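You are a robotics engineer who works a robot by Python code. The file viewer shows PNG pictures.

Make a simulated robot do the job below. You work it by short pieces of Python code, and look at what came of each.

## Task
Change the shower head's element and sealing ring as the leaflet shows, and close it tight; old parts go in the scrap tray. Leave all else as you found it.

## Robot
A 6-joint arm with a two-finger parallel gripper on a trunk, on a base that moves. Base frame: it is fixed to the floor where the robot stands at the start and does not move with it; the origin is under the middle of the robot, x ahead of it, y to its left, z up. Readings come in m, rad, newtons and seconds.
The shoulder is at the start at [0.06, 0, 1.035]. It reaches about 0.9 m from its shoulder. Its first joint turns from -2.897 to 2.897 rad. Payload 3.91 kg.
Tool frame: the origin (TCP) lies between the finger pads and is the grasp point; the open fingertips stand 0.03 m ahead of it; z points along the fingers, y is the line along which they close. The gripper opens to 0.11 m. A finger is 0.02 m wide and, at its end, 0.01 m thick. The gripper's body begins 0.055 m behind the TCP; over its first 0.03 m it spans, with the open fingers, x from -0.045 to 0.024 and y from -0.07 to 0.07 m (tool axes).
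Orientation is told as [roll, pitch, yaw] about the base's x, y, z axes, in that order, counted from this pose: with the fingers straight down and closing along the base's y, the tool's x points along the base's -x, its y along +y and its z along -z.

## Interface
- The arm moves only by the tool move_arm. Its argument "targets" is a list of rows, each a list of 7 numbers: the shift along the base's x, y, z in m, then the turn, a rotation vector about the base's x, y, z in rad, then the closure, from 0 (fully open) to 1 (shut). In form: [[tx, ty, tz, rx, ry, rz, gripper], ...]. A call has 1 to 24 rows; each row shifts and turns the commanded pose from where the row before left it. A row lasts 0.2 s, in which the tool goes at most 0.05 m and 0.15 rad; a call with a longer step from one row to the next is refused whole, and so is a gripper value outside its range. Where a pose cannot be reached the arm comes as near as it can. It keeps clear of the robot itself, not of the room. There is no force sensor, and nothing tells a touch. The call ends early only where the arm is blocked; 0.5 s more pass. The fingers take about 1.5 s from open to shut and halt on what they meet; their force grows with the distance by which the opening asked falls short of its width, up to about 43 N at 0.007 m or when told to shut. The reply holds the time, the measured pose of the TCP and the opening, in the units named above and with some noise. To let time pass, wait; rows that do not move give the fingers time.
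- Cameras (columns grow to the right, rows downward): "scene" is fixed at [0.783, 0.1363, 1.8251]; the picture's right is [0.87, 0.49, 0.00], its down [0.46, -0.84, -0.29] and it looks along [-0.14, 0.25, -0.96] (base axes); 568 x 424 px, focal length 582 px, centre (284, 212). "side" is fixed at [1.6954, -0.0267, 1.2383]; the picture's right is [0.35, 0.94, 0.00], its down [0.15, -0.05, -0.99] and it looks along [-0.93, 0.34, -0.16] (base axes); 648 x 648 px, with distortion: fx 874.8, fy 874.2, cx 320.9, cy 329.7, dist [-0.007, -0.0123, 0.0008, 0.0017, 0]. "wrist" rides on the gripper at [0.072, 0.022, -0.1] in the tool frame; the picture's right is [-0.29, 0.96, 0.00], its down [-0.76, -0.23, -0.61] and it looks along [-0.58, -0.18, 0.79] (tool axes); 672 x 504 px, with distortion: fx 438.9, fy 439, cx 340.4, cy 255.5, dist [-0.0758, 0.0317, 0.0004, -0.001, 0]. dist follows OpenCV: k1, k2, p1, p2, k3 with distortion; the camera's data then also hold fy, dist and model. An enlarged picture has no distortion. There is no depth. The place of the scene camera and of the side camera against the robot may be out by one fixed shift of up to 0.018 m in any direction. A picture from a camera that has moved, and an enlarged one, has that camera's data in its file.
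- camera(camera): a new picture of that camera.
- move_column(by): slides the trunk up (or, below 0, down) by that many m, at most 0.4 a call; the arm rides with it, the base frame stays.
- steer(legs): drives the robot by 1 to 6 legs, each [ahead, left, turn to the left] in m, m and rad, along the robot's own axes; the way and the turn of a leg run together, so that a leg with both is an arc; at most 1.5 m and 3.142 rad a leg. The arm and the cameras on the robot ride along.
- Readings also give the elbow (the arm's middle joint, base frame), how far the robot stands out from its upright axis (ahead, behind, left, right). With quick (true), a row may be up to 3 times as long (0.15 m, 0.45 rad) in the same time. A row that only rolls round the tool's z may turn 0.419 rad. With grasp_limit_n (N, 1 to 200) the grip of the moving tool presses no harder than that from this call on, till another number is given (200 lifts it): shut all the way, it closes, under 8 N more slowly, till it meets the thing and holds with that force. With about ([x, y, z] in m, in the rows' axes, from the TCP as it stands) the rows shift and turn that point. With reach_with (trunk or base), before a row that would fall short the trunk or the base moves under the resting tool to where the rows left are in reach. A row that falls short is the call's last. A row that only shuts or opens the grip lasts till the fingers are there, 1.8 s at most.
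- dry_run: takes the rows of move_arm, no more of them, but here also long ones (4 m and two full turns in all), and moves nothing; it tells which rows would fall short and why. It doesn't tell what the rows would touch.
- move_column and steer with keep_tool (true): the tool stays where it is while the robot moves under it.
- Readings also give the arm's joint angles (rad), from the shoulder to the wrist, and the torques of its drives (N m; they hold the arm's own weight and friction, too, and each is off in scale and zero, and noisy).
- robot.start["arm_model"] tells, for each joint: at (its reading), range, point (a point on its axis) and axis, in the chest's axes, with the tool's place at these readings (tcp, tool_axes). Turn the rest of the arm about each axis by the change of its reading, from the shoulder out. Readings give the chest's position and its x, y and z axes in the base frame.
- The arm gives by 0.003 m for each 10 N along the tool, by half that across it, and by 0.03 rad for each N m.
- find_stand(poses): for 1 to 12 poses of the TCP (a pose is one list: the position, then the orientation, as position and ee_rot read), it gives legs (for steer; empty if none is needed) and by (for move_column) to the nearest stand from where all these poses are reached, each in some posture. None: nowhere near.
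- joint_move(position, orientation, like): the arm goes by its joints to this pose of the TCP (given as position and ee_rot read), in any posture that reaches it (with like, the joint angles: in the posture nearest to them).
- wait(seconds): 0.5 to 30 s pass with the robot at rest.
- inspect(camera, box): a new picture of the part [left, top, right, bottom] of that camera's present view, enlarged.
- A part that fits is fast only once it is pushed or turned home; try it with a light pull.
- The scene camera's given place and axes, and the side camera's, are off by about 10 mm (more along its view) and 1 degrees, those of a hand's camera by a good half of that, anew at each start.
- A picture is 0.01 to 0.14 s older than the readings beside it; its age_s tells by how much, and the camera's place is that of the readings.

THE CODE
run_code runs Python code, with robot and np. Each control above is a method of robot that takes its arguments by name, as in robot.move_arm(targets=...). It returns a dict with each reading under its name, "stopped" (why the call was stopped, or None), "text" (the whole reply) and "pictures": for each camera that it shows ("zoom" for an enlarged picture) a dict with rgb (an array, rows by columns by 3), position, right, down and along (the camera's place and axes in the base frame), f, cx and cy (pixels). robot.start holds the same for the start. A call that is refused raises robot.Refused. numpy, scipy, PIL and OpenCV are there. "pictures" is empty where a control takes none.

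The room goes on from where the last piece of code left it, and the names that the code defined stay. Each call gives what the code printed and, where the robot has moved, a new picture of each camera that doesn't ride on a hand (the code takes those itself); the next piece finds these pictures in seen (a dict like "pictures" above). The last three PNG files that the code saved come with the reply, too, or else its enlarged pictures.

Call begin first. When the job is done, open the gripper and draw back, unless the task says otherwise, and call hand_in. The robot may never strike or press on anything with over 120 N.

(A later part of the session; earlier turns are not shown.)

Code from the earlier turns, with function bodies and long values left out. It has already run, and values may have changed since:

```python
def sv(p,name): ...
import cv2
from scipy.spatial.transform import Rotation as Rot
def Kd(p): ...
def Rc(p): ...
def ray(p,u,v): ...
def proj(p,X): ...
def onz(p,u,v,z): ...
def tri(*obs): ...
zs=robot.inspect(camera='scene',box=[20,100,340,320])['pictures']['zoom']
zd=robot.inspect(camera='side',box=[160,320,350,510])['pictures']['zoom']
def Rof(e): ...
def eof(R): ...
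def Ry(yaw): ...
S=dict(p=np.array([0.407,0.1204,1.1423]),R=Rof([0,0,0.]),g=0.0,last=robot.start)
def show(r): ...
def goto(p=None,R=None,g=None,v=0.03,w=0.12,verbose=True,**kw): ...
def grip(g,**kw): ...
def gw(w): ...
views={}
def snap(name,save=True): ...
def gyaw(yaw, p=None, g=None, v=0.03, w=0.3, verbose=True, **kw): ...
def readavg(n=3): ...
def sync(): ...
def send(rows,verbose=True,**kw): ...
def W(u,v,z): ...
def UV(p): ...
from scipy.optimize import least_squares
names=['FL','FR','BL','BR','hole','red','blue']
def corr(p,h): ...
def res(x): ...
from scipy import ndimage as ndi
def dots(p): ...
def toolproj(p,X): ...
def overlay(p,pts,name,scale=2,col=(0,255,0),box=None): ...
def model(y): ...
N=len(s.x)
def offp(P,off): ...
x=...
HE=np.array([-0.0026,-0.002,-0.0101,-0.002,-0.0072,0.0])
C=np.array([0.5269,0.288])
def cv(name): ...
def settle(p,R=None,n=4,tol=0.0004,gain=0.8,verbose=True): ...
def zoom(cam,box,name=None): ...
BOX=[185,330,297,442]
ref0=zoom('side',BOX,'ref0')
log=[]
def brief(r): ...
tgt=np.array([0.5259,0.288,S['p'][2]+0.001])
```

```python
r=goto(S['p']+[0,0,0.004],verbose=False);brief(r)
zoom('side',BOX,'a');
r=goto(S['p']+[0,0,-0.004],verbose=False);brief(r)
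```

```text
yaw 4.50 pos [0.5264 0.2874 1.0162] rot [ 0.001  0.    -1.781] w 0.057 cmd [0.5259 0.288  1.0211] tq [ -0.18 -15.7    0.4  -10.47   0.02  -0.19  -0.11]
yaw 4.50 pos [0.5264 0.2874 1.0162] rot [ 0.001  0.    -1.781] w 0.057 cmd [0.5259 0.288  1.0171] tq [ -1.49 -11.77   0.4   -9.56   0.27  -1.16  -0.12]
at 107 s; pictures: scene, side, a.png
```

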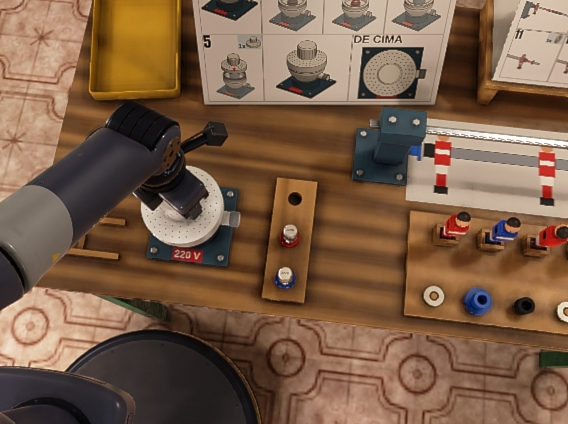

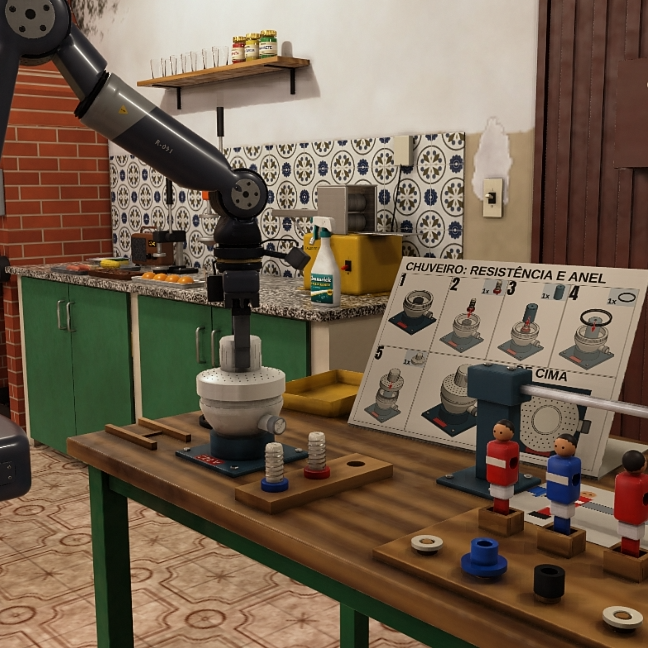

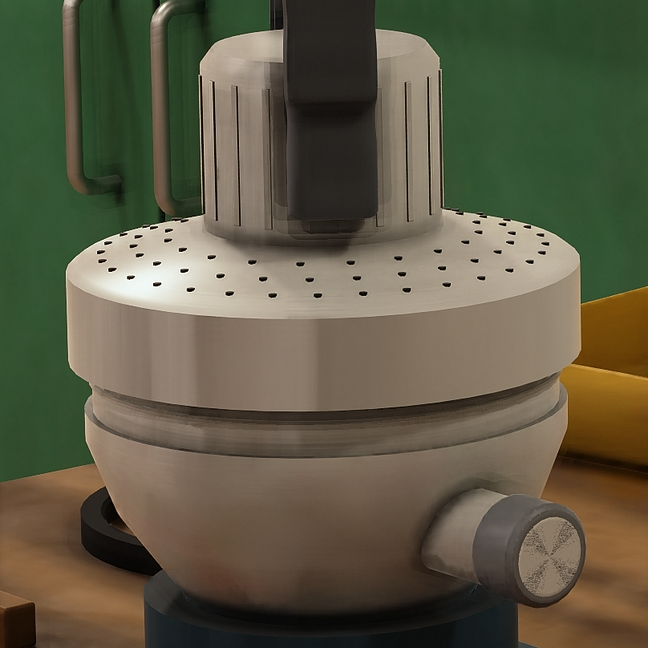

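```python
C=np.array([0.5258,0.2877])
grip(gw(0.085),verbose=False)
gyaw(-1.3,[*C,1.0167],w=0.14,verbose=False) 
settle([*C,1.0167],Ry(-1.3),n=3)
r=grip(1.0);z0=r['position'][2];y0=S['yaw']
tgt=np.array([*C,z0+0.002]);total=5.8
while S['yaw']<4.4:
    dy=min(0.4,4.5-S['yaw']);tgt[2]+=0.004*dy/(2*np.pi)
    r=gyaw(S['yaw']+dy,tgt,verbose=False);brief(r);total+=dy
    ex_=r['position'][2]-(z0+0.004*(S['yaw']-y0)/(2*np.pi))
    if ex_>0.0014: print('free?',total);break
snap('k4');zoom('side',BOX,'a');
```

```text
settle [0.     0.0021 0.0004] [ 0.002  0.003 -1.296] cmd off [ 0.0005  0.0001 -0.0007]
  settle [ 0.0003 -0.0006  0.0008] [-0.007 -0.002 -1.303] cmd off [ 0.0005 -0.0016 -0.001 ]
  settle [ 0.0012 -0.0002 -0.0013] [ 0.002  0.002 -1.294] cmd off [ 0.0002 -0.0011 -0.0017]
t 119.5 pos [0.5256 0.2877 1.0161] rot [ 0.002  0.001 -1.294] w 0.0564 stop None 
   q [ 0.354  0.511  0.     1.651 -0.002  0.979  2.887] tq [  1.13 -10.01   0.44  -5.2   -0.1    0.3   -0.22]
yaw -0.90 pos [0.5255 0.2877 1.0164] rot [ 0.002  0.002 -0.901] w 0.0564 cmd [0.5258 0.2877 1.0184] tq [  2.03 -12.47   0.39  -8.57  -0.35  -0.31  -0.25]
yaw -0.50 pos [0.5264 0.2878 1.0173] rot [ 0.002  0.    -0.502] w 0.0564 cmd [0.5258 0.2877 1.0186] tq [  0.15 -13.57   0.49  -9.23  -0.08  -0.64  -0.24]
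yaw -0.10 pos [0.5264 0.2877 1.0175] rot [ 0.001  0.001 -0.098] w 0.0564 cmd [0.5258 0.2877 1.0189] tq [  1.63 -13.88   0.44  -9.76  -0.29  -0.77  -0.22]
yaw 0.30 pos [0.5264 0.2876 1.0178] rot [ 0.    -0.001  0.297] w 0.0564 cmd [0.5258 0.2877 1.0191] tq [  1.42 -13.75   0.35  -9.79  -0.34  -0.75  -0.23]
yaw 0.70 pos [0.5249 0.2871 1.0185] rot [ 0.002 -0.001  0.697] w 0.0564 cmd [0.5258 0.2877 1.0194] tq [ -0.37 -13.94   0.36  -9.17  -0.04  -0.62  -0.25]
yaw 1.10 pos [0.525  0.2871 1.0188] rot [0.001 0.001 1.104] w 0.0564 cmd [0.5258 0.2877 1.0196] tq [  1.23 -13.55   0.34  -9.71  -0.27  -0.84  -0.22]
yaw 1.50 pos [0.525 0.287 1.019] rot [0.002 0.001 1.498] w 0.0564 cmd [0.5258 0.2877 1.0199] tq [ -0.06 -13.73   0.43  -9.49   0.07  -0.51  -0.24]
yaw 1.90 pos [0.5258 0.2878 1.0188] rot [0.002 0.001 1.899] w 0.0564 cmd [0.5258 0.2877 1.0201] tq [  0.06 -12.77   0.31  -9.23   0.1   -0.49  -0.26]
yaw 2.30 pos [0.5258 0.2879 1.019 ] rot [0.004 0.    2.299] w 0.0564 cmd [0.5258 0.2877 1.0204] tq [  0.08 -13.74   0.39  -9.43   0.09  -0.54  -0.23]
yaw 2.70 pos [0.5259 0.2879 1.0193] rot [0.002 0.001 2.7  ] w 0.0564 cmd [0.5258 0.2877 1.0206] tq [  0.06 -13.67   0.35  -9.75   0.05  -0.43  -0.21]
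yaw 3.10 pos [0.5269 0.2885 1.0199] rot [ 0.001 -0.001  3.101] w 0.0564 cmd [0.5258 0.2877 1.0209] tq [  0.1  -13.74   0.43  -9.61   0.01  -0.62  -0.23]
yaw 3.50 pos [0.5269 0.2886 1.0201] rot [ 0.001 -0.001 -2.784] w 0.0564 cmd [0.5258 0.2877 1.0212] tq [  0.05 -13.84   0.38  -9.73   0.01  -0.57  -0.25]
yaw 3.90 pos [0.5268 0.2886 1.0204] rot [ 0.002  0.002 -2.379] w 0.0564 cmd [0.5258 0.2877 1.0214] tq [  0.11 -13.37   0.43  -9.77   0.02  -0.52  -0.26]
yaw 4.30 pos [0.5263 0.2869 1.0202] rot [ 0.002  0.    -1.98 ] w 0.0564 cmd [0.5258 0.2877 1.0217] tq [  0.17 -13.69   0.39  -9.58   0.02  -0.58  -0.25]
yaw 4.50 pos [0.5262 0.287  1.0204] rot [ 0.002  0.001 -1.781] w 0.0564 cmd [0.5258 0.2877 1.0218] tq [  1.44 -13.89   0.4   -9.99  -0.28  -0.9   -0.23]
at 133 s; pictures: scene, side, k4.png, a.png
```

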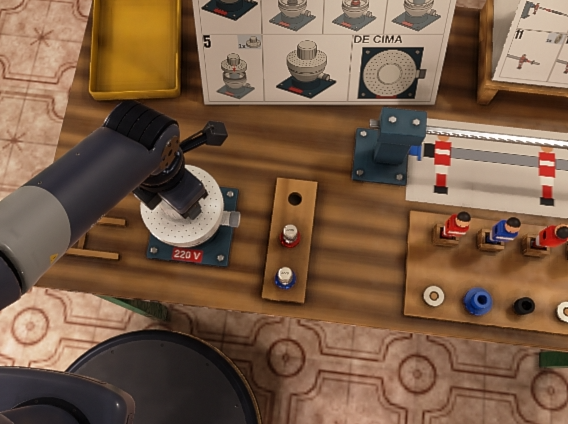

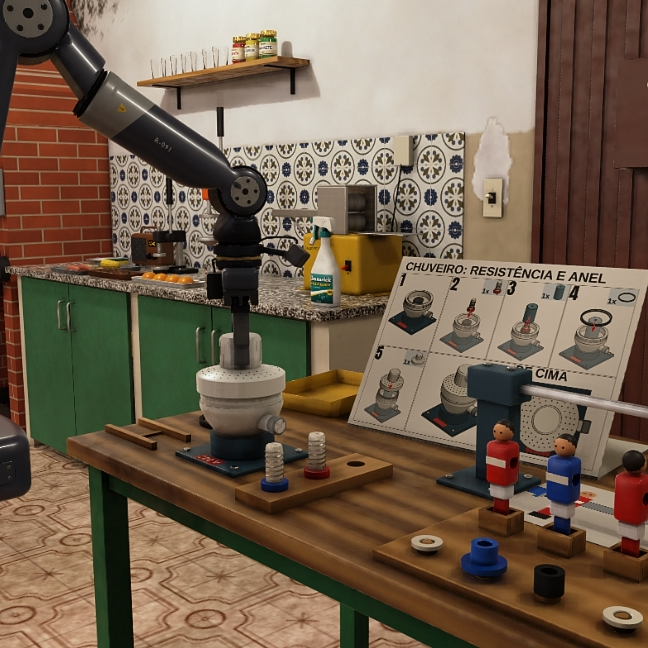

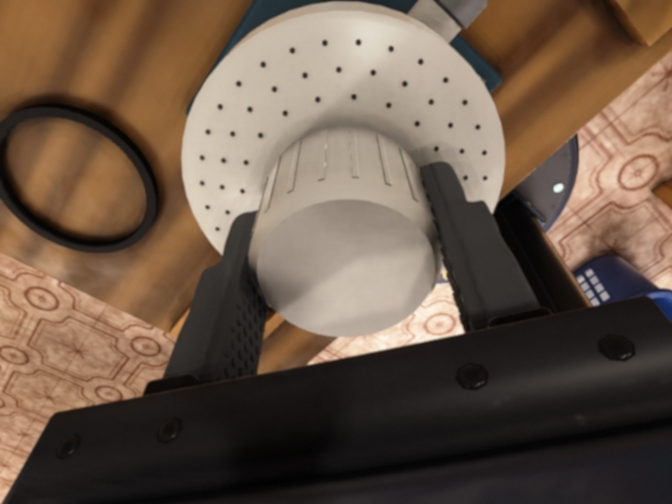

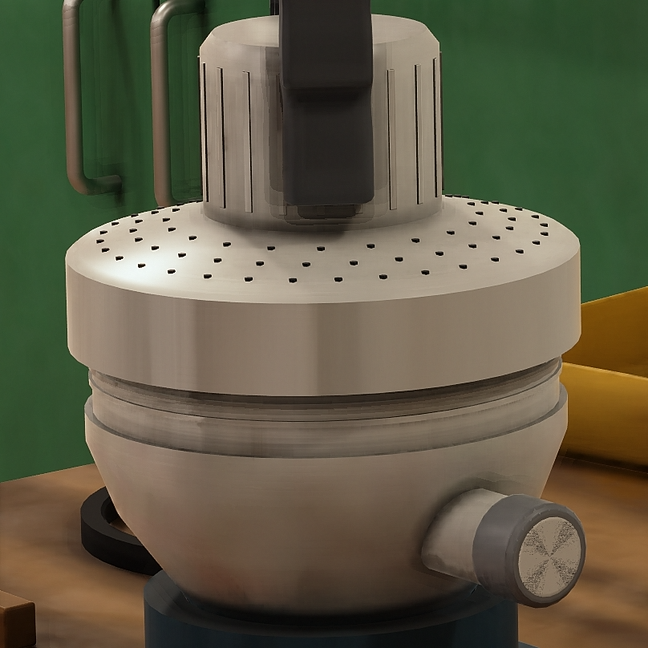

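```python
C=np.array([0.5259,0.2877])
goto([*C,1.0204],verbose=False)
grip(gw(0.085),verbose=False)
gyaw(0.0,[*C,1.0204],w=0.14,verbose=False) 
settle([*C,1.0204],Ry(0.0),n=2)
r=grip(1.0);z0=r['position'][2];y0=S['yaw']
tgt=np.array([*C,z0+0.003]);total=11.6
while S['yaw']<4.4:
    dy=min(0.28,4.5-S['yaw']);tgt[2]+=0.004*dy/(2*np.pi)
    r=gyaw(S['yaw']+dy,tgt,verbose=False);brief(r);total+=dy
    ex_=r['position'][2]-(z0+0.004*(S['yaw']-y0)/(2*np.pi))
    if ex_>0.0014: print('free?',total);break
snap('k5');zoom('side',BOX,'a');
```

```text
settle [0.0003 0.0014 0.0013] [ 0.    -0.002  0.005] cmd off [-0.0002 -0.0001 -0.0014]
  settle [-0.0007 -0.0018 -0.0001] [0.001 0.006 0.   ] cmd off [-0.0004 -0.0012 -0.0024]
t 144.9 pos [0.5253 0.2868 1.02  ] rot [0.002 0.004 0.   ] w 0.0572 stop None 
   q [0.356 0.503 0.    1.649 0.005 0.988 1.587] tq [ -0.32 -11.18   0.4   -4.4    0.01   0.98  -0.15]
yaw 0.28 pos [0.5253 0.2867 1.0202] rot [0.    0.004 0.276] w 0.0572 cmd [0.5259 0.2877 1.0232] tq [  0.77 -15.48   0.49 -10.31  -0.19   0.46  -0.23]
yaw 0.56 pos [0.5254 0.2866 1.0204] rot [0.    0.003 0.554] w 0.0572 cmd [0.5259 0.2877 1.0234] tq [  1.04 -16.4    0.37 -11.43  -0.2    0.11  -0.24]
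yaw 0.84 pos [0.5264 0.286  1.0219] rot [0.001 0.004 0.834] w 0.0572 cmd [0.5259 0.2877 1.0235] tq [  1.67 -16.95   0.3  -12.52  -0.37  -1.03  -0.27]
yaw 1.12 pos [0.5273 0.2882 1.0268] rot [0.002 0.002 1.116] w 0.0572 cmd [0.5259 0.2877 1.0237] tq [  0.97 -10.33   0.31  -6.06  -0.07  -0.09  -0.22]
free? 12.719999999999997
at 149 s; pictures: scene, side, k5.png, a.png
```

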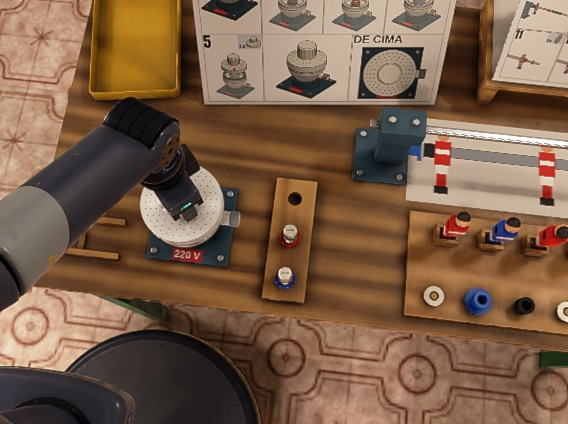

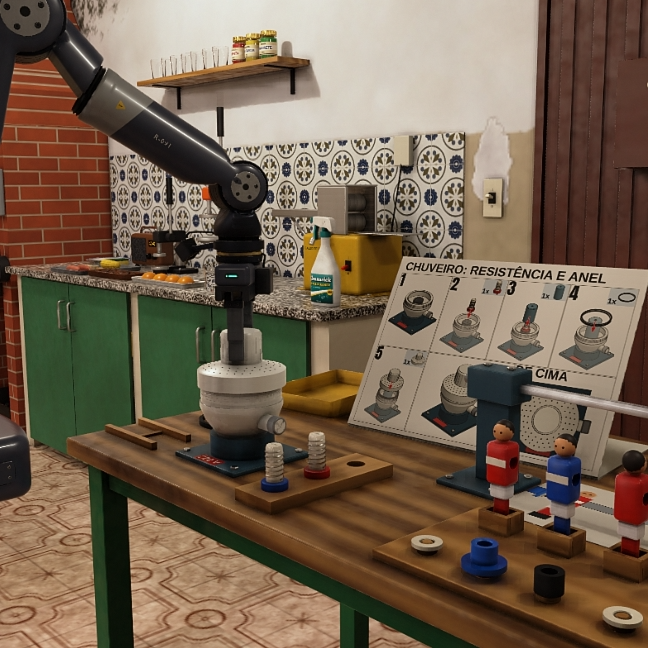

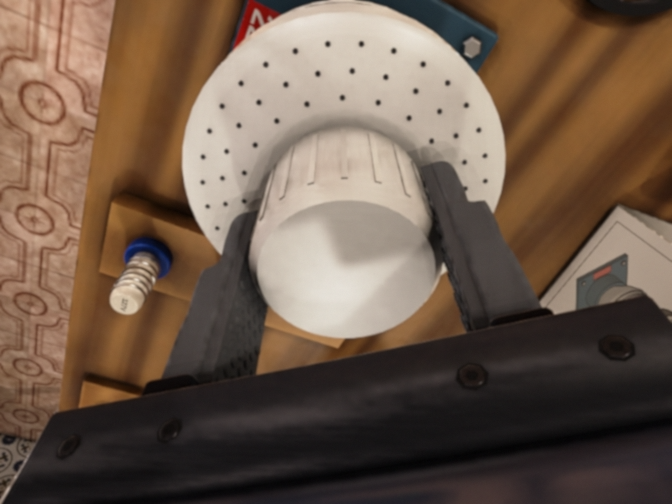

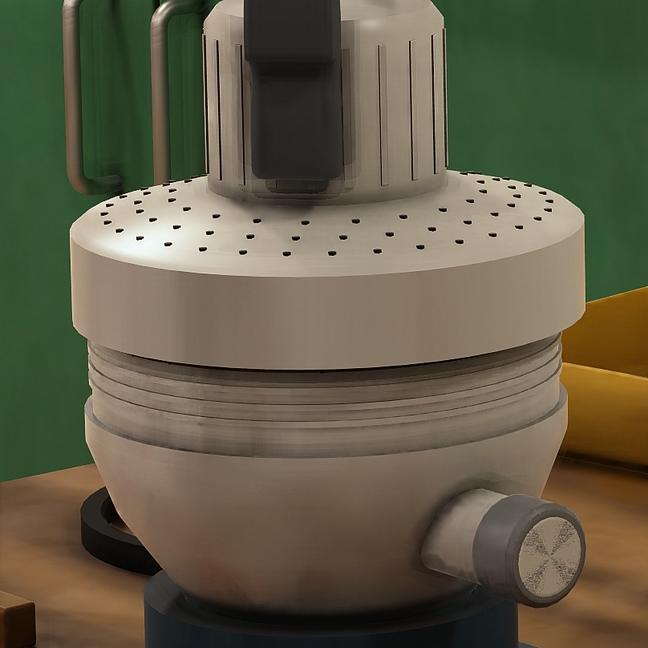

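```python
goto([*C,1.05],v=0.004);zoom('side',[170,290,320,440],'a')
goto([*C,1.10],v=0.006);zoom('side',[170,270,330,450],'b')
```

```text
t 150.7 pos [0.5257 0.2888 1.0534] rot [0.002 0.002 1.116] w 0.0572 stop None 
   q [0.358 0.454 0.    1.606 0.003 1.086 0.469] tq [ 0.35 -9.88  0.34 -6.64 -0.07  0.02 -0.16]
t 152.9 pos [0.5247 0.2879 1.1031] rot [0.002 0.004 1.116] w 0.0572 stop None 
   q [0.356 0.384 0.    1.532 0.003 1.227 0.471] tq [  0.1  -10.21   0.29  -7.36  -0.07   0.04  -0.15]
at 153 s; pictures: scene, side, a.png, b.png
```

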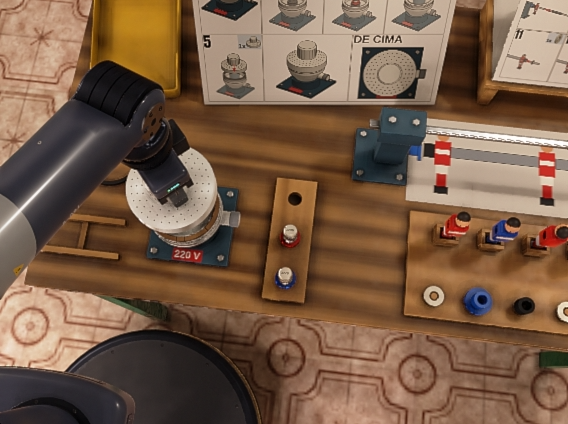

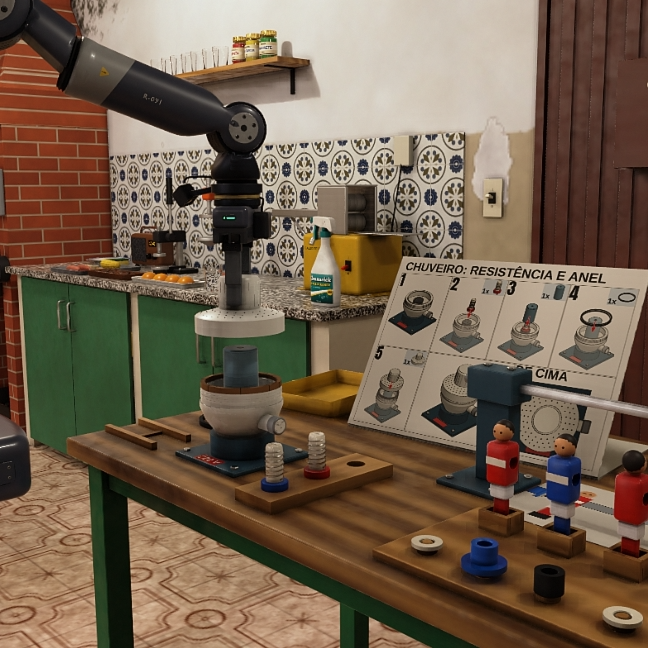

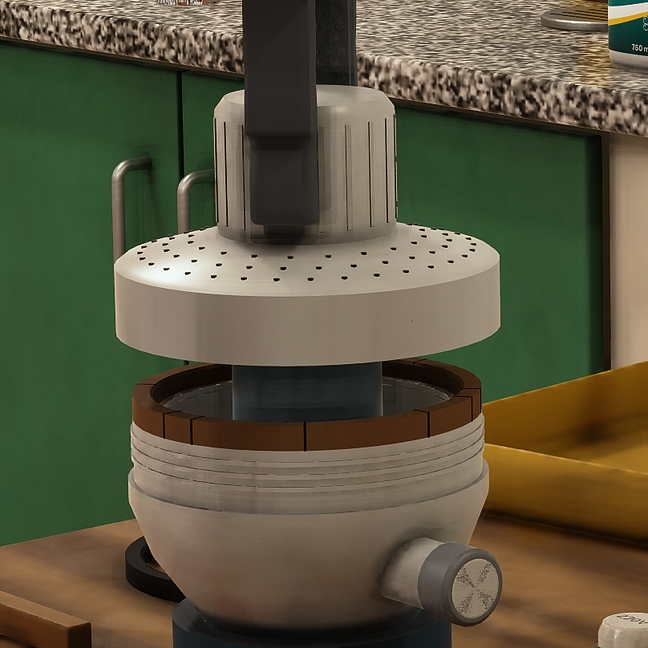

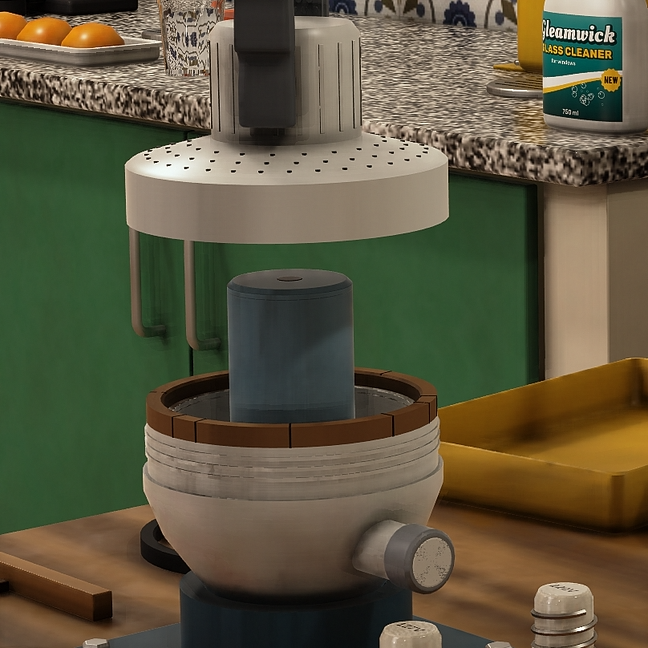

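```python
Hp=[tri((cv('w0'),316,56),(cv('w5'),245,204),(cv('v3'),268,194)),tri((cv('w0'),448,16),(cv('w5'),114,215),(cv('v3'),144,226)),
    tri((cv('w0'),332,109),(cv('w5'),230,149),(cv('v3'),243,139)),tri((cv('w0'),457,74),(cv('w5'),90,163),(cv('v3'),112,177))]
for h in Hp: print(h,UV(h[0]))
Hc=np.mean([h[0] for h in Hp],0);print(Hc)
print('corner',tri((cv('w5'),130,256),(cv('w2'),511,278),(cv('w3'),303,325)))
# heights from the side camera, tied to the wrist frame by the bolts
def calib_fixed(p,pairs):
    def f(h): return np.r_[np.concatenate([proj(corr(p,h),X)[0]-uv for X,uv in pairs]),h[:3]/0.015*0.5,h[3:]/0.02*0.5]
    s=least_squares(f,np.zeros(6),x_scale=0.001);print(s.x,s.fun.round(1));return s.x
d_=np.array([-0.001,-0.0003,0])
LM=dict(zip(names,x[10:N].reshape(-1,3)))
hs=calib_fixed(zd,[(LM['FL']+d_,(91,439)),(LM['FR']+d_,(254,499)),(LM['BR']+d_,(473,440)),(LM['red']+d_,(534,388)),(LM['blue']+d_,(389,425))])
hc=calib_fixed(zs,[(LM['FL']+d_,(236,283)),(LM['FR']+d_,(355,297)),(LM['BR']+d_,(373,183)),(LM['red']+d_,(479,247)),(LM['blue']+d_,(470,324)),(LM['hole']+d_,(488,191))])
# as world-frame corrections
def wcorr(p0,h):
    q=corr(p0,h);return q['position']-p0['position'],Rc(q).T@Rc(p0)
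WS=wcorr(zd,hs);WC=wcorr(zs,hc)
def fx(p,Wc):
    q=dict(p);q['position']=p['position']+Wc[0];q['right'],q['down'],q['along']=(Wc[1]@Rc(p).T).T;return q
def zat(p,u,v,xy):
    o,w=ray(p,u,v);t=((np.array(xy)-o[:2])@w[:2])/(w[:2]@w[:2]);return o+t*w
ps=fx(zoom('side',[170,270,330,450]),WS)
dirc=(ps['position'][:2]-C)/np.linalg.norm(ps['position'][:2]-C)
print('cover bottom',zat(ps,288,243,S['last']['position'][:2]+0.0625*dirc),S['last']['position'])
print('sleeve top',zat(ps,290,278,C))
print('ring top',zat(ps,290,424,C+0.056*dirc),'ring bottom',zat(ps,290,447,C+0.056*dirc))
print('knob top',zat(fx(ref0,WS),322,60,C),'cover bottom at start',zat(fx(ref0,WS),322,427,C+0.0625*dirc))
```

```text
(array([0.4483, 0.1746, 0.8625]), [0.0009, 0.0006, 0.0015]) [0.1556 0.0547 0.8625]
(array([0.3186, 0.125 , 0.8634]), [0.0001, 0.001, 0.001]) [0.0169 0.0579 0.8634]
(array([0.426 , 0.2297, 0.8618]), [0.0008, 0.0012, 0.0005]) [0.1559 0.1141 0.8618]
(array([0.2963, 0.1798, 0.8625]), [0.0002, 0.0007, 0.0006]) [0.017  0.1171 0.8625]
[0.3723 0.1773 0.8625]
corner (array([0.3294, 0.0604, 0.8478]), [0.0009, 0.0024, 0.0032])
[ 0.0019  0.0202 -0.0007 -0.0034 -0.0017 -0.0232] [-0.8  1.2  0.4 -3.5  0.7  1.2 -0.4 -1.   0.1  2.1  0.1  0.7 -0.  -0.1 -0.  -0.6]
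[ 0.0196  0.0067  0.0007  0.0105  0.013  -0.0094] [-0.  -0.2 -0.1 -0.4 -0.4  0.5 -0.1  0.3  0.4 -0.1  0.2 -0.2  0.7  0.2  0.   0.3  0.3 -0.2]
cover bottom [0.5856 0.2738 1.0318] [0.5247, 0.2879, 1.1031]
sleeve top [0.5265 0.29   1.008 ]
ring top [0.5801 0.2734 0.9622] ring bottom [0.58   0.2731 0.9534]
knob top [0.5267 0.2905 1.0178] cover bottom at start [0.5862 0.2712 0.9416]
at 153 s; pictures: 169_zoom.png
```

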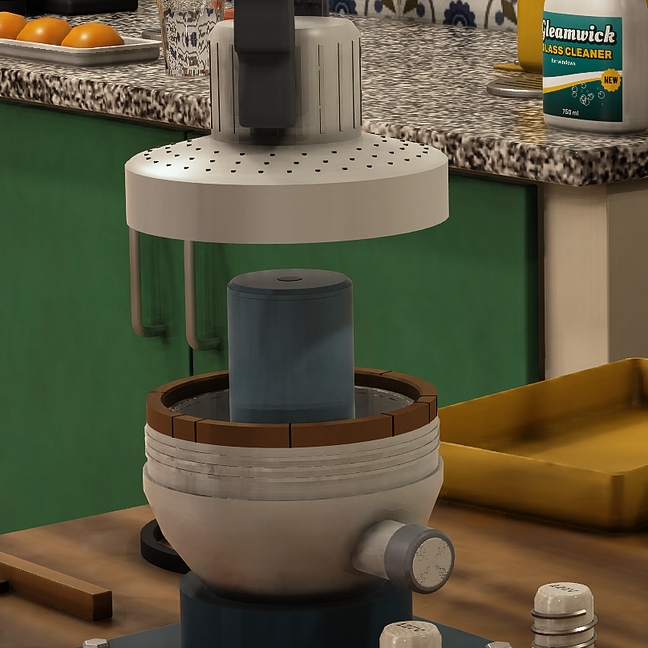

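```python
Hc=np.array([0.3715,0.177])
goto([*C,1.11],verbose=False)
goto([*Hc,1.11],v=0.02)
goto([*Hc,0.95],v=0.02,verbose=False);settle([*Hc,0.95],Ry(1.12),n=2)
zoom('side',[90,350,220,480],'a')
for z in np.arange(0.944,0.927,-0.002):
    r=goto([*S['p'][:2],z],v=0.004,verbose=False);brief(r)
    if r['position'][2]-z>0.003: break
zoom('side',[90,350,220,480],'b');snap('c');
```

```text
t 156.6 pos [0.3722 0.1774 1.1139] rot [0.002 0.002 1.116] w 0.0572 stop None 
   q [-0.112  0.195  0.     1.733  0.003  1.213  0.937] tq [ 1.38 -6.76  0.4  -7.28 -0.06  0.04 -0.22]
  settle [-0.0016  0.0007  0.0009] [0.002 0.002 1.116] cmd off [-0.0022 -0.0009 -0.003 ]
  settle [-0.0002  0.0006  0.0004] [0.001 0.002 1.126] cmd off [-0.0009 -0.0014 -0.0038]
yaw 1.12 pos [0.3719 0.1769 0.9493] rot [0.001 0.002 1.126] w 0.0572 cmd [0.3706 0.1756 0.944 ] tq [ 1.12 -9.84  0.45 -4.47 -0.02 -0.05 -0.23]
at 161 s; pictures: scene, side, a.png, b.png, c.png
```

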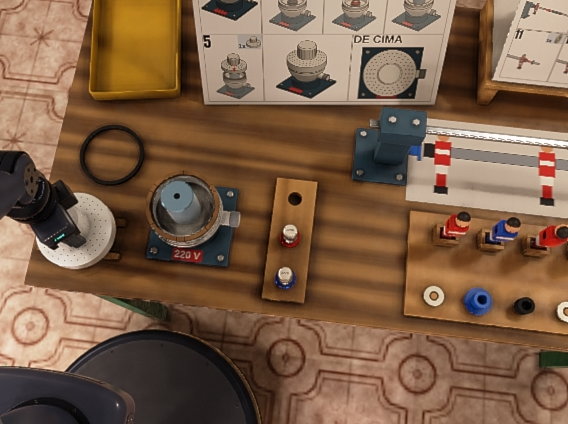

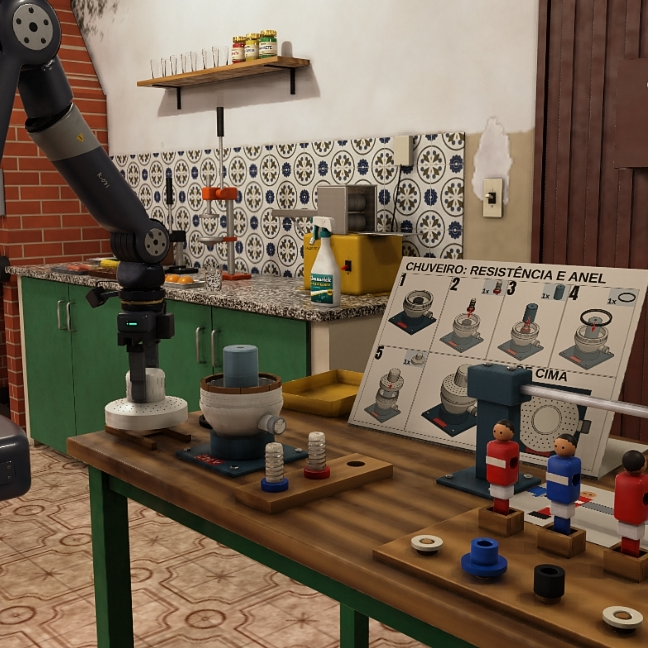

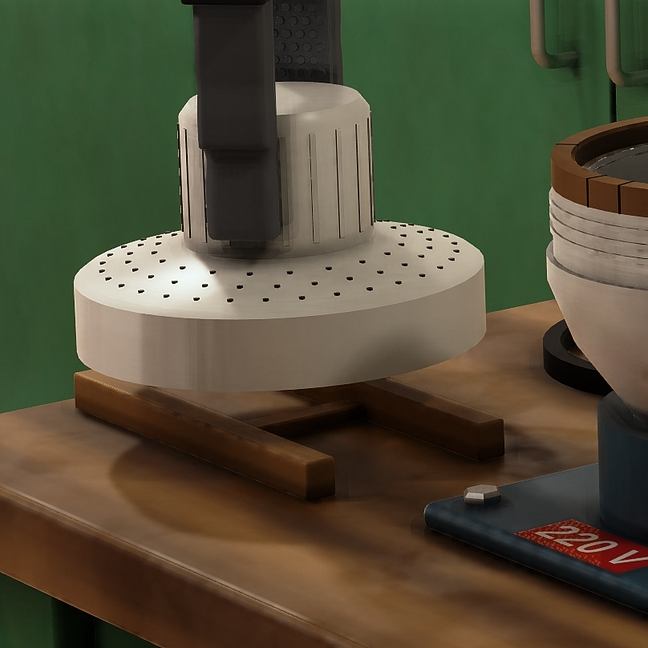

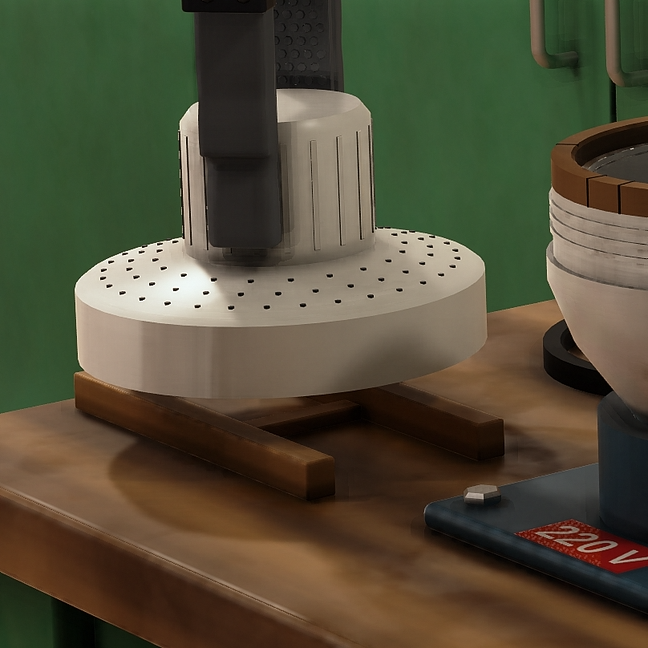

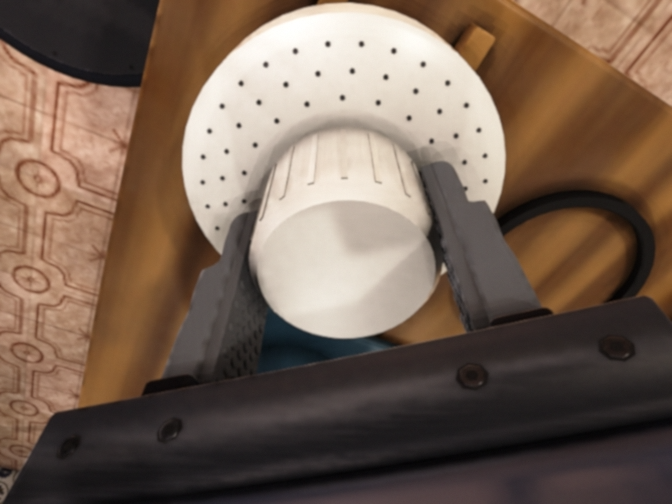

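```python
def descend(zmin,step=0.002,lag=0.003,verbose=True):
    z0=S['last']['position'][2];c=0;best=0
    while S['last']['position'][2]>zmin:
        r=send([[0,0,-step,0,0,0,S['g']]],verbose=False);c+=step
        l=c-(z0-r['position'][2]);best=min(best,l)
        if verbose: print('  z %.4f lag %.4f'%(r['position'][2],l),np.array(r['position'][:2]),np.array(r['ee_rot']),np.array(r['joint torques']))
        if l-best>lag: return True
    return False
print(descend(0.925))
zoom('side',[90,350,220,480],'b');
```

```text
z 0.9462 lag -0.0011 [0.3721 0.1786] [0.001 0.002 1.126] [ 1.18 -9.31  0.4  -4.75  0.01  0.07 -0.22]
  z 0.9438 lag -0.0015 [0.3719 0.1762] [0.001 0.004 1.126] [ 0.66 -9.57  0.38 -4.34 -0.06 -0.11 -0.2 ]
  z 0.9410 lag -0.0023 [0.372  0.1751] [0.003 0.002 1.126] [ 1.03 -9.4   0.3  -4.2  -0.03 -0.11 -0.2 ]
  z 0.9394 lag -0.0019 [0.3704 0.1759] [0.003 0.002 1.126] [ 0.21 -9.68  0.39 -4.17 -0.1  -0.1  -0.18]
  z 0.9378 lag -0.0015 [0.3726 0.1764] [0.001 0.002 1.126] [ 1.12 -9.51  0.44 -4.22 -0.02 -0.1  -0.21]
  z 0.9363 lag -0.0010 [0.3706 0.176 ] [0.001 0.002 1.126] [ 0.97 -9.48  0.35 -4.47  0.01  0.06 -0.23]
  z 0.9339 lag -0.0014 [0.3705 0.1772] [0.001 0.002 1.126] [ 1.07 -9.56  0.34 -4.47 -0.04  0.04 -0.22]
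  z 0.9315 lag -0.0018 [0.3711 0.1761] [0.001 0.004 1.126] [ 1.48 -9.67  0.4  -4.16  0.04  0.02 -0.23]
  z 0.9315 lag 0.0002 [0.3711 0.176 ] [0.003 0.004 1.126] [ 2.13 -7.4   0.35 -2.94 -0.47 -0.26 -0.09]
  z 0.9315 lag 0.0022 [0.3712 0.176 ] [0.001 0.004 1.124] [ 1.83 -6.07  0.35 -2.39 -0.37 -0.21 -0.18]
True
at 167 s; pictures: scene, side, b.png
```

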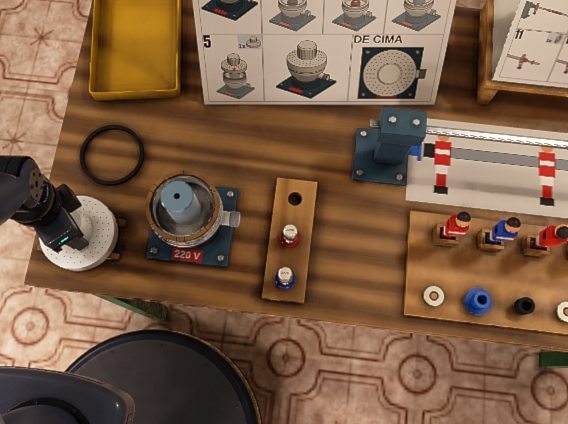

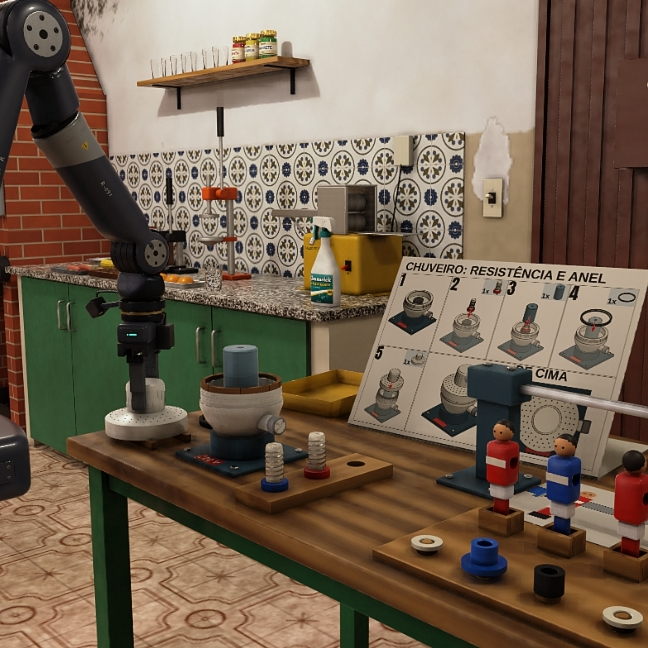

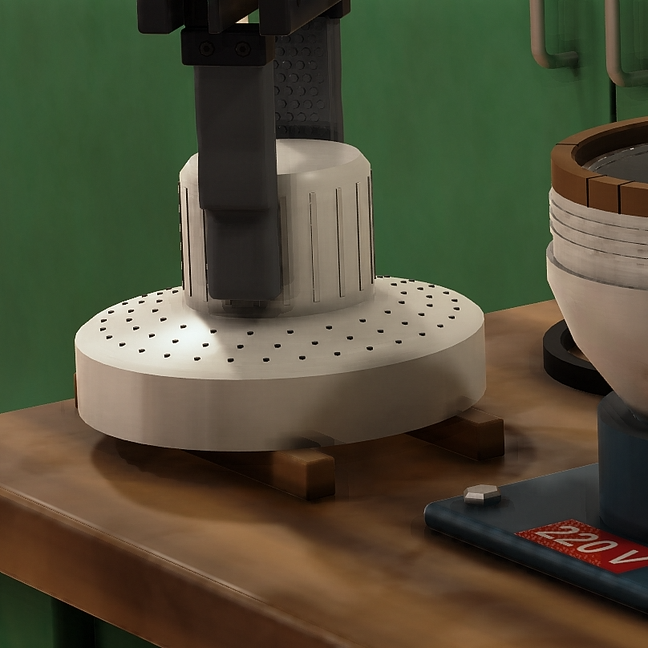

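```python
send([[0,0,0.003,0,0,0,1]]);COVER=np.array(S['last']['position'])
grip(0.0)
r=goto(S['p']+[0,0,0.15],v=0.03)
offs=[np.array(r['position'])-S['p']]
r=gyaw(1.96,[0.52,0.27,1.08]);offs.append(np.array(r['position'])-S['p']);snap('o1')
r=gyaw(3.5,[0.55,0.29,1.08]);offs.append(np.array(r['position'])-S['p']);snap('o2')
print(offs)
zoom('scene',[125,160,245,260],'a');
```

```text
t 167.6 pos [0.3715 0.1765 0.9315] rot [0.001 0.002 1.124] w 0.0572 stop None 
   q [-0.115  0.565  0.     1.943  0.005  0.635  0.93 ] tq [ 0.83 -8.69  0.26 -3.67 -0.19 -0.36 -0.23]
t 168.8 pos [0.3707 0.1775 0.9299] rot [-0.001  0.002  1.124] w 0.1097 stop None 
   q [-0.117  0.569  0.     1.943  0.002  0.634  0.935] tq [ 0.77 -9.91  0.32 -4.13 -0.06 -0.07 -0.21]
t 170.5 pos [0.3717 0.175  1.0802] rot [0.001 0.002 1.124] w 0.1097 stop None 
   q [-0.115  0.237  0.     1.798  0.002  1.107  0.935] tq [ 0.21 -7.1   0.3  -6.67 -0.06  0.04 -0.16]
t 172.2 pos [0.519  0.2702 1.0841] rot [-0.005  0.004  1.964] w 0.1097 stop None 
   q [ 0.335  0.368  0.     1.62  -0.005  1.154 -0.353] tq [ 0.12 -9.56  0.44 -6.44 -0.17 -0.14 -0.17]
t 175.0 pos [0.551  0.2905 1.0843] rot [-0.006  0.    -2.783] w 0.1097 stop None 
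   q [ 0.414  0.414  0.     1.559  0.002  1.164 -1.972] tq [ 0.12 -9.71  0.44 -6.68 -0.16 -0.14 -0.15]
[array([ 0.0011, -0.0006,  0.0032]), array([-0.001 ,  0.0002,  0.0041]), array([0.001 , 0.0005, 0.0043])]
at 175 s; pictures: scene, side, o1.png, o2.png, a.png
```

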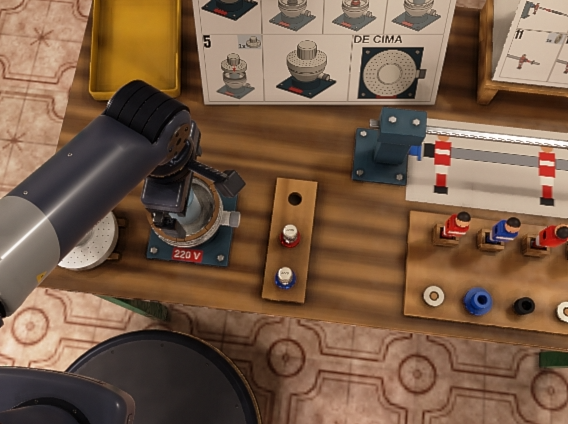

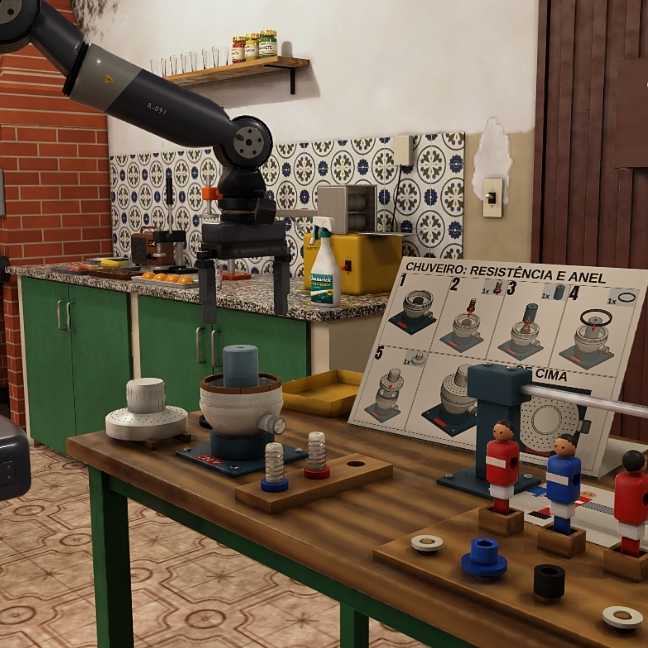

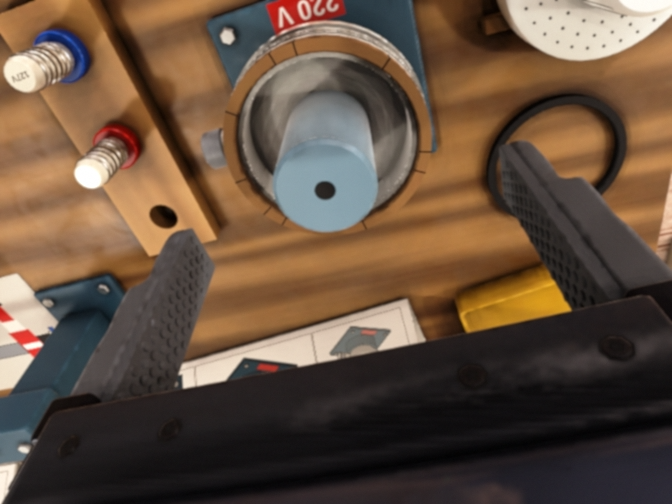

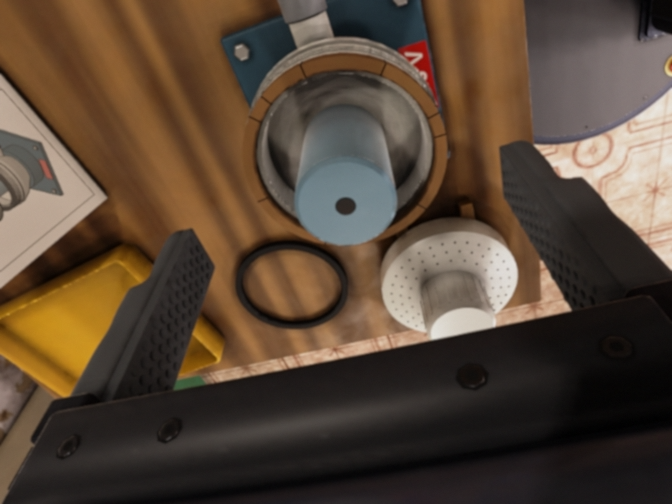

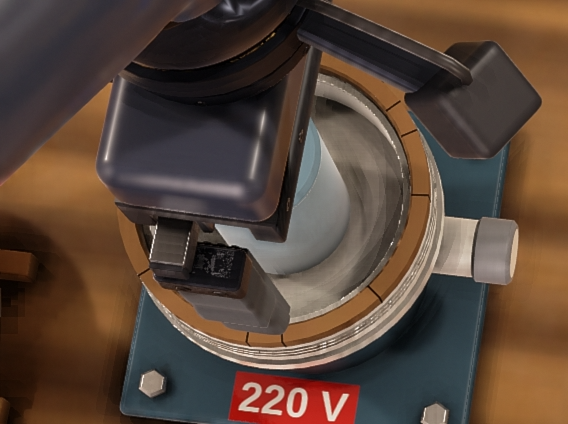

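```python
S['p'][2]+=0.004
print('sleeve top',tri((cv('o1'),325,190),(cv('o2'),345.5,205.5)))
def circ(c,r,z,n=90): a=np.linspace(0,2*np.pi,n,endpoint=False);return np.c_[c[0]+r*np.cos(a),c[1]+r*np.sin(a),np.full(n,z)]
C2=np.array([0.5265,0.288])
for n,f,box in [('o1','a.png',[200,10,460,250]),('o2','b.png',[220,20,480,260])]:
    p=cv(n);overlay(p,proj(p,np.vstack([circ(C2,0.056,0.962),circ(C2,0.049,0.962),circ(C2,0.024,1.006,40)])),f,scale=4,box=box)
def fitcircle(obs_,c0,r0,z0,fixz=False):
    def f(y):
        out=[]
        for p,pts in obs_:
            P=np.array([onz(p,u,v,z0 if fixz else y[3]) for u,v in pts]);out+=list(np.linalg.norm(P[:,:2]-y[:2],axis=1)-y[2])
        return np.array(out)
    s=least_squares(f,[*c0,r0,z0],x_scale=0.001);return s.x,np.std(s.fun)
def ringpts(p,c,z,r0=0.0525):
    g=cv2.cvtColor(np.asarray(p['rgb']).astype(np.uint8),cv2.COLOR_RGB2HSV)[...,2].astype(float)
    out=[];rs=np.linspace(r0-0.02,r0+0.02,161)
    for a in np.linspace(0,2*np.pi,48,endpoint=False):
        uv=proj(p,np.c_[c[0]+rs*np.cos(a),c[1]+rs*np.sin(a),np.full(len(rs),z)])
        if uv.min()<2 or uv[:,1].max()>500 or uv[:,0].max()>669: continue
        val=ndi.map_coordinates(g,[uv[:,1],uv[:,0]],order=1)
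        if min(val[0],val[-1])<80: continue
        w=np.clip(75-val,0,None)>0
        if w.sum()<5: continue
        out.append(uv[w].mean(0))
    return out
ob=[(cv(n),ringpts(cv(n),[0.333,0.33],0.855)) for n in ['w0','w2','w3','o2','v4']]
print([len(o[1]) for o in ob],fitcircle(ob,[0.333,0.33],0.052,0.855))
```

```text
sleeve top (array([0.5268, 0.2879, 1.0108]), [0.0003, 0.0003])
[48, 48, 48, 48, 33] (array([0.3353, 0.3264, 0.0536, 0.8529]), np.float64(0.0010533012199557086))
at 175 s; pictures: a.png, b.png
```

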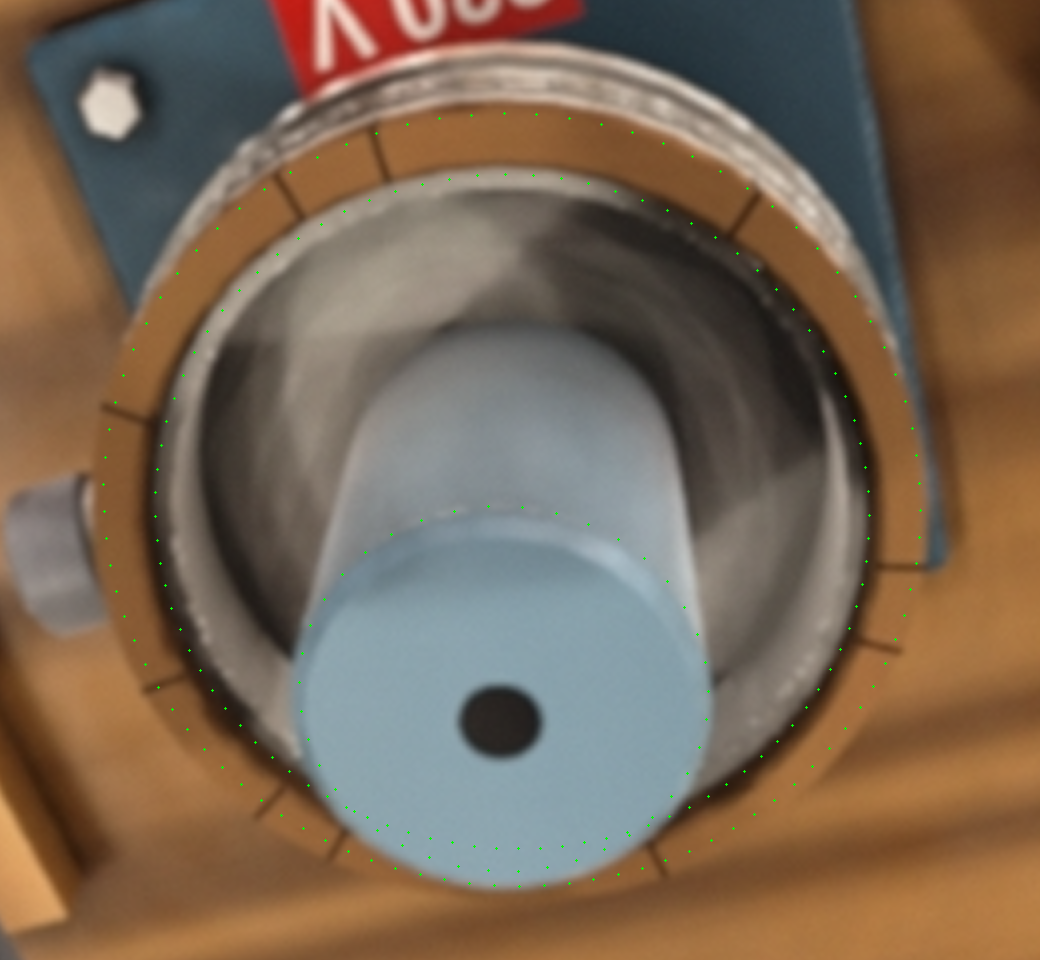

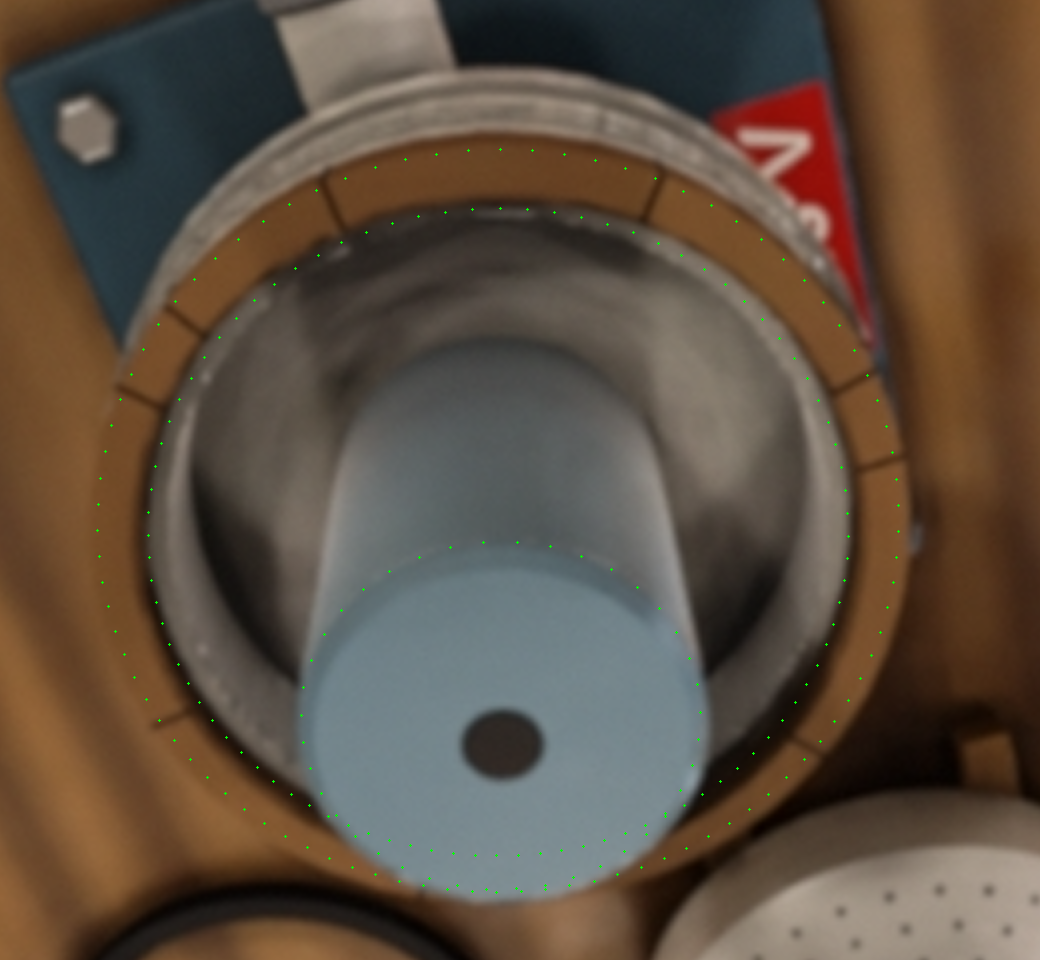

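```python
for t in [tri((cv('v9'),338,155),(cv('v8'),390,148),(cv('w0'),352,287),(cv('w2'),148,224)),tri((cv('v9'),456,135),(cv('v8'),508,101),(cv('w0'),457,245),(cv('w2'),232,322))]: print(t,UV(t[0]))
print(UV(onz(cv('v9'),447,242,0.875)),UV(onz(cv('v9'),355,253,0.875)))
print('leaflet',UV(tri((cv('v9'),301,148),(cv('v8'),354,149),(cv('w0'),319,283),(cv('w2'),138,178))[0]))
print(S['p'],S['yaw'])
a=W(0.13,0.405,1.02);b=W(0.13,0.405,0.89)
r=robot.dry_run(targets=[[*(W(0.26,0.085,1.08)-S['p']),0,0,0.389-S['yaw'],0],[*(a-W(0.26,0.085,1.08)),0,0,0,0],[*(b-a),0,0,0,0]]);print(r['text'])
```

```text
(array([0.3776, 0.4854, 0.8598]), [0.002, 0.0033, 0.0037, 0.002]) [0.2082 0.369  0.8598]
(array([0.2424, 0.3988, 0.8637]), [0.0024, 0.0039, 0.0019, 0.0055]) [0.0501 0.3402 0.8637]
[0.0145 0.5686 0.875 ] [0.1758 0.5826 0.875 ]
leaflet [0.2561 0.357  0.8519]
[0.55  0.29  1.084] 3.5
every row is in reach
at 175 s; pictures: scene, side
```

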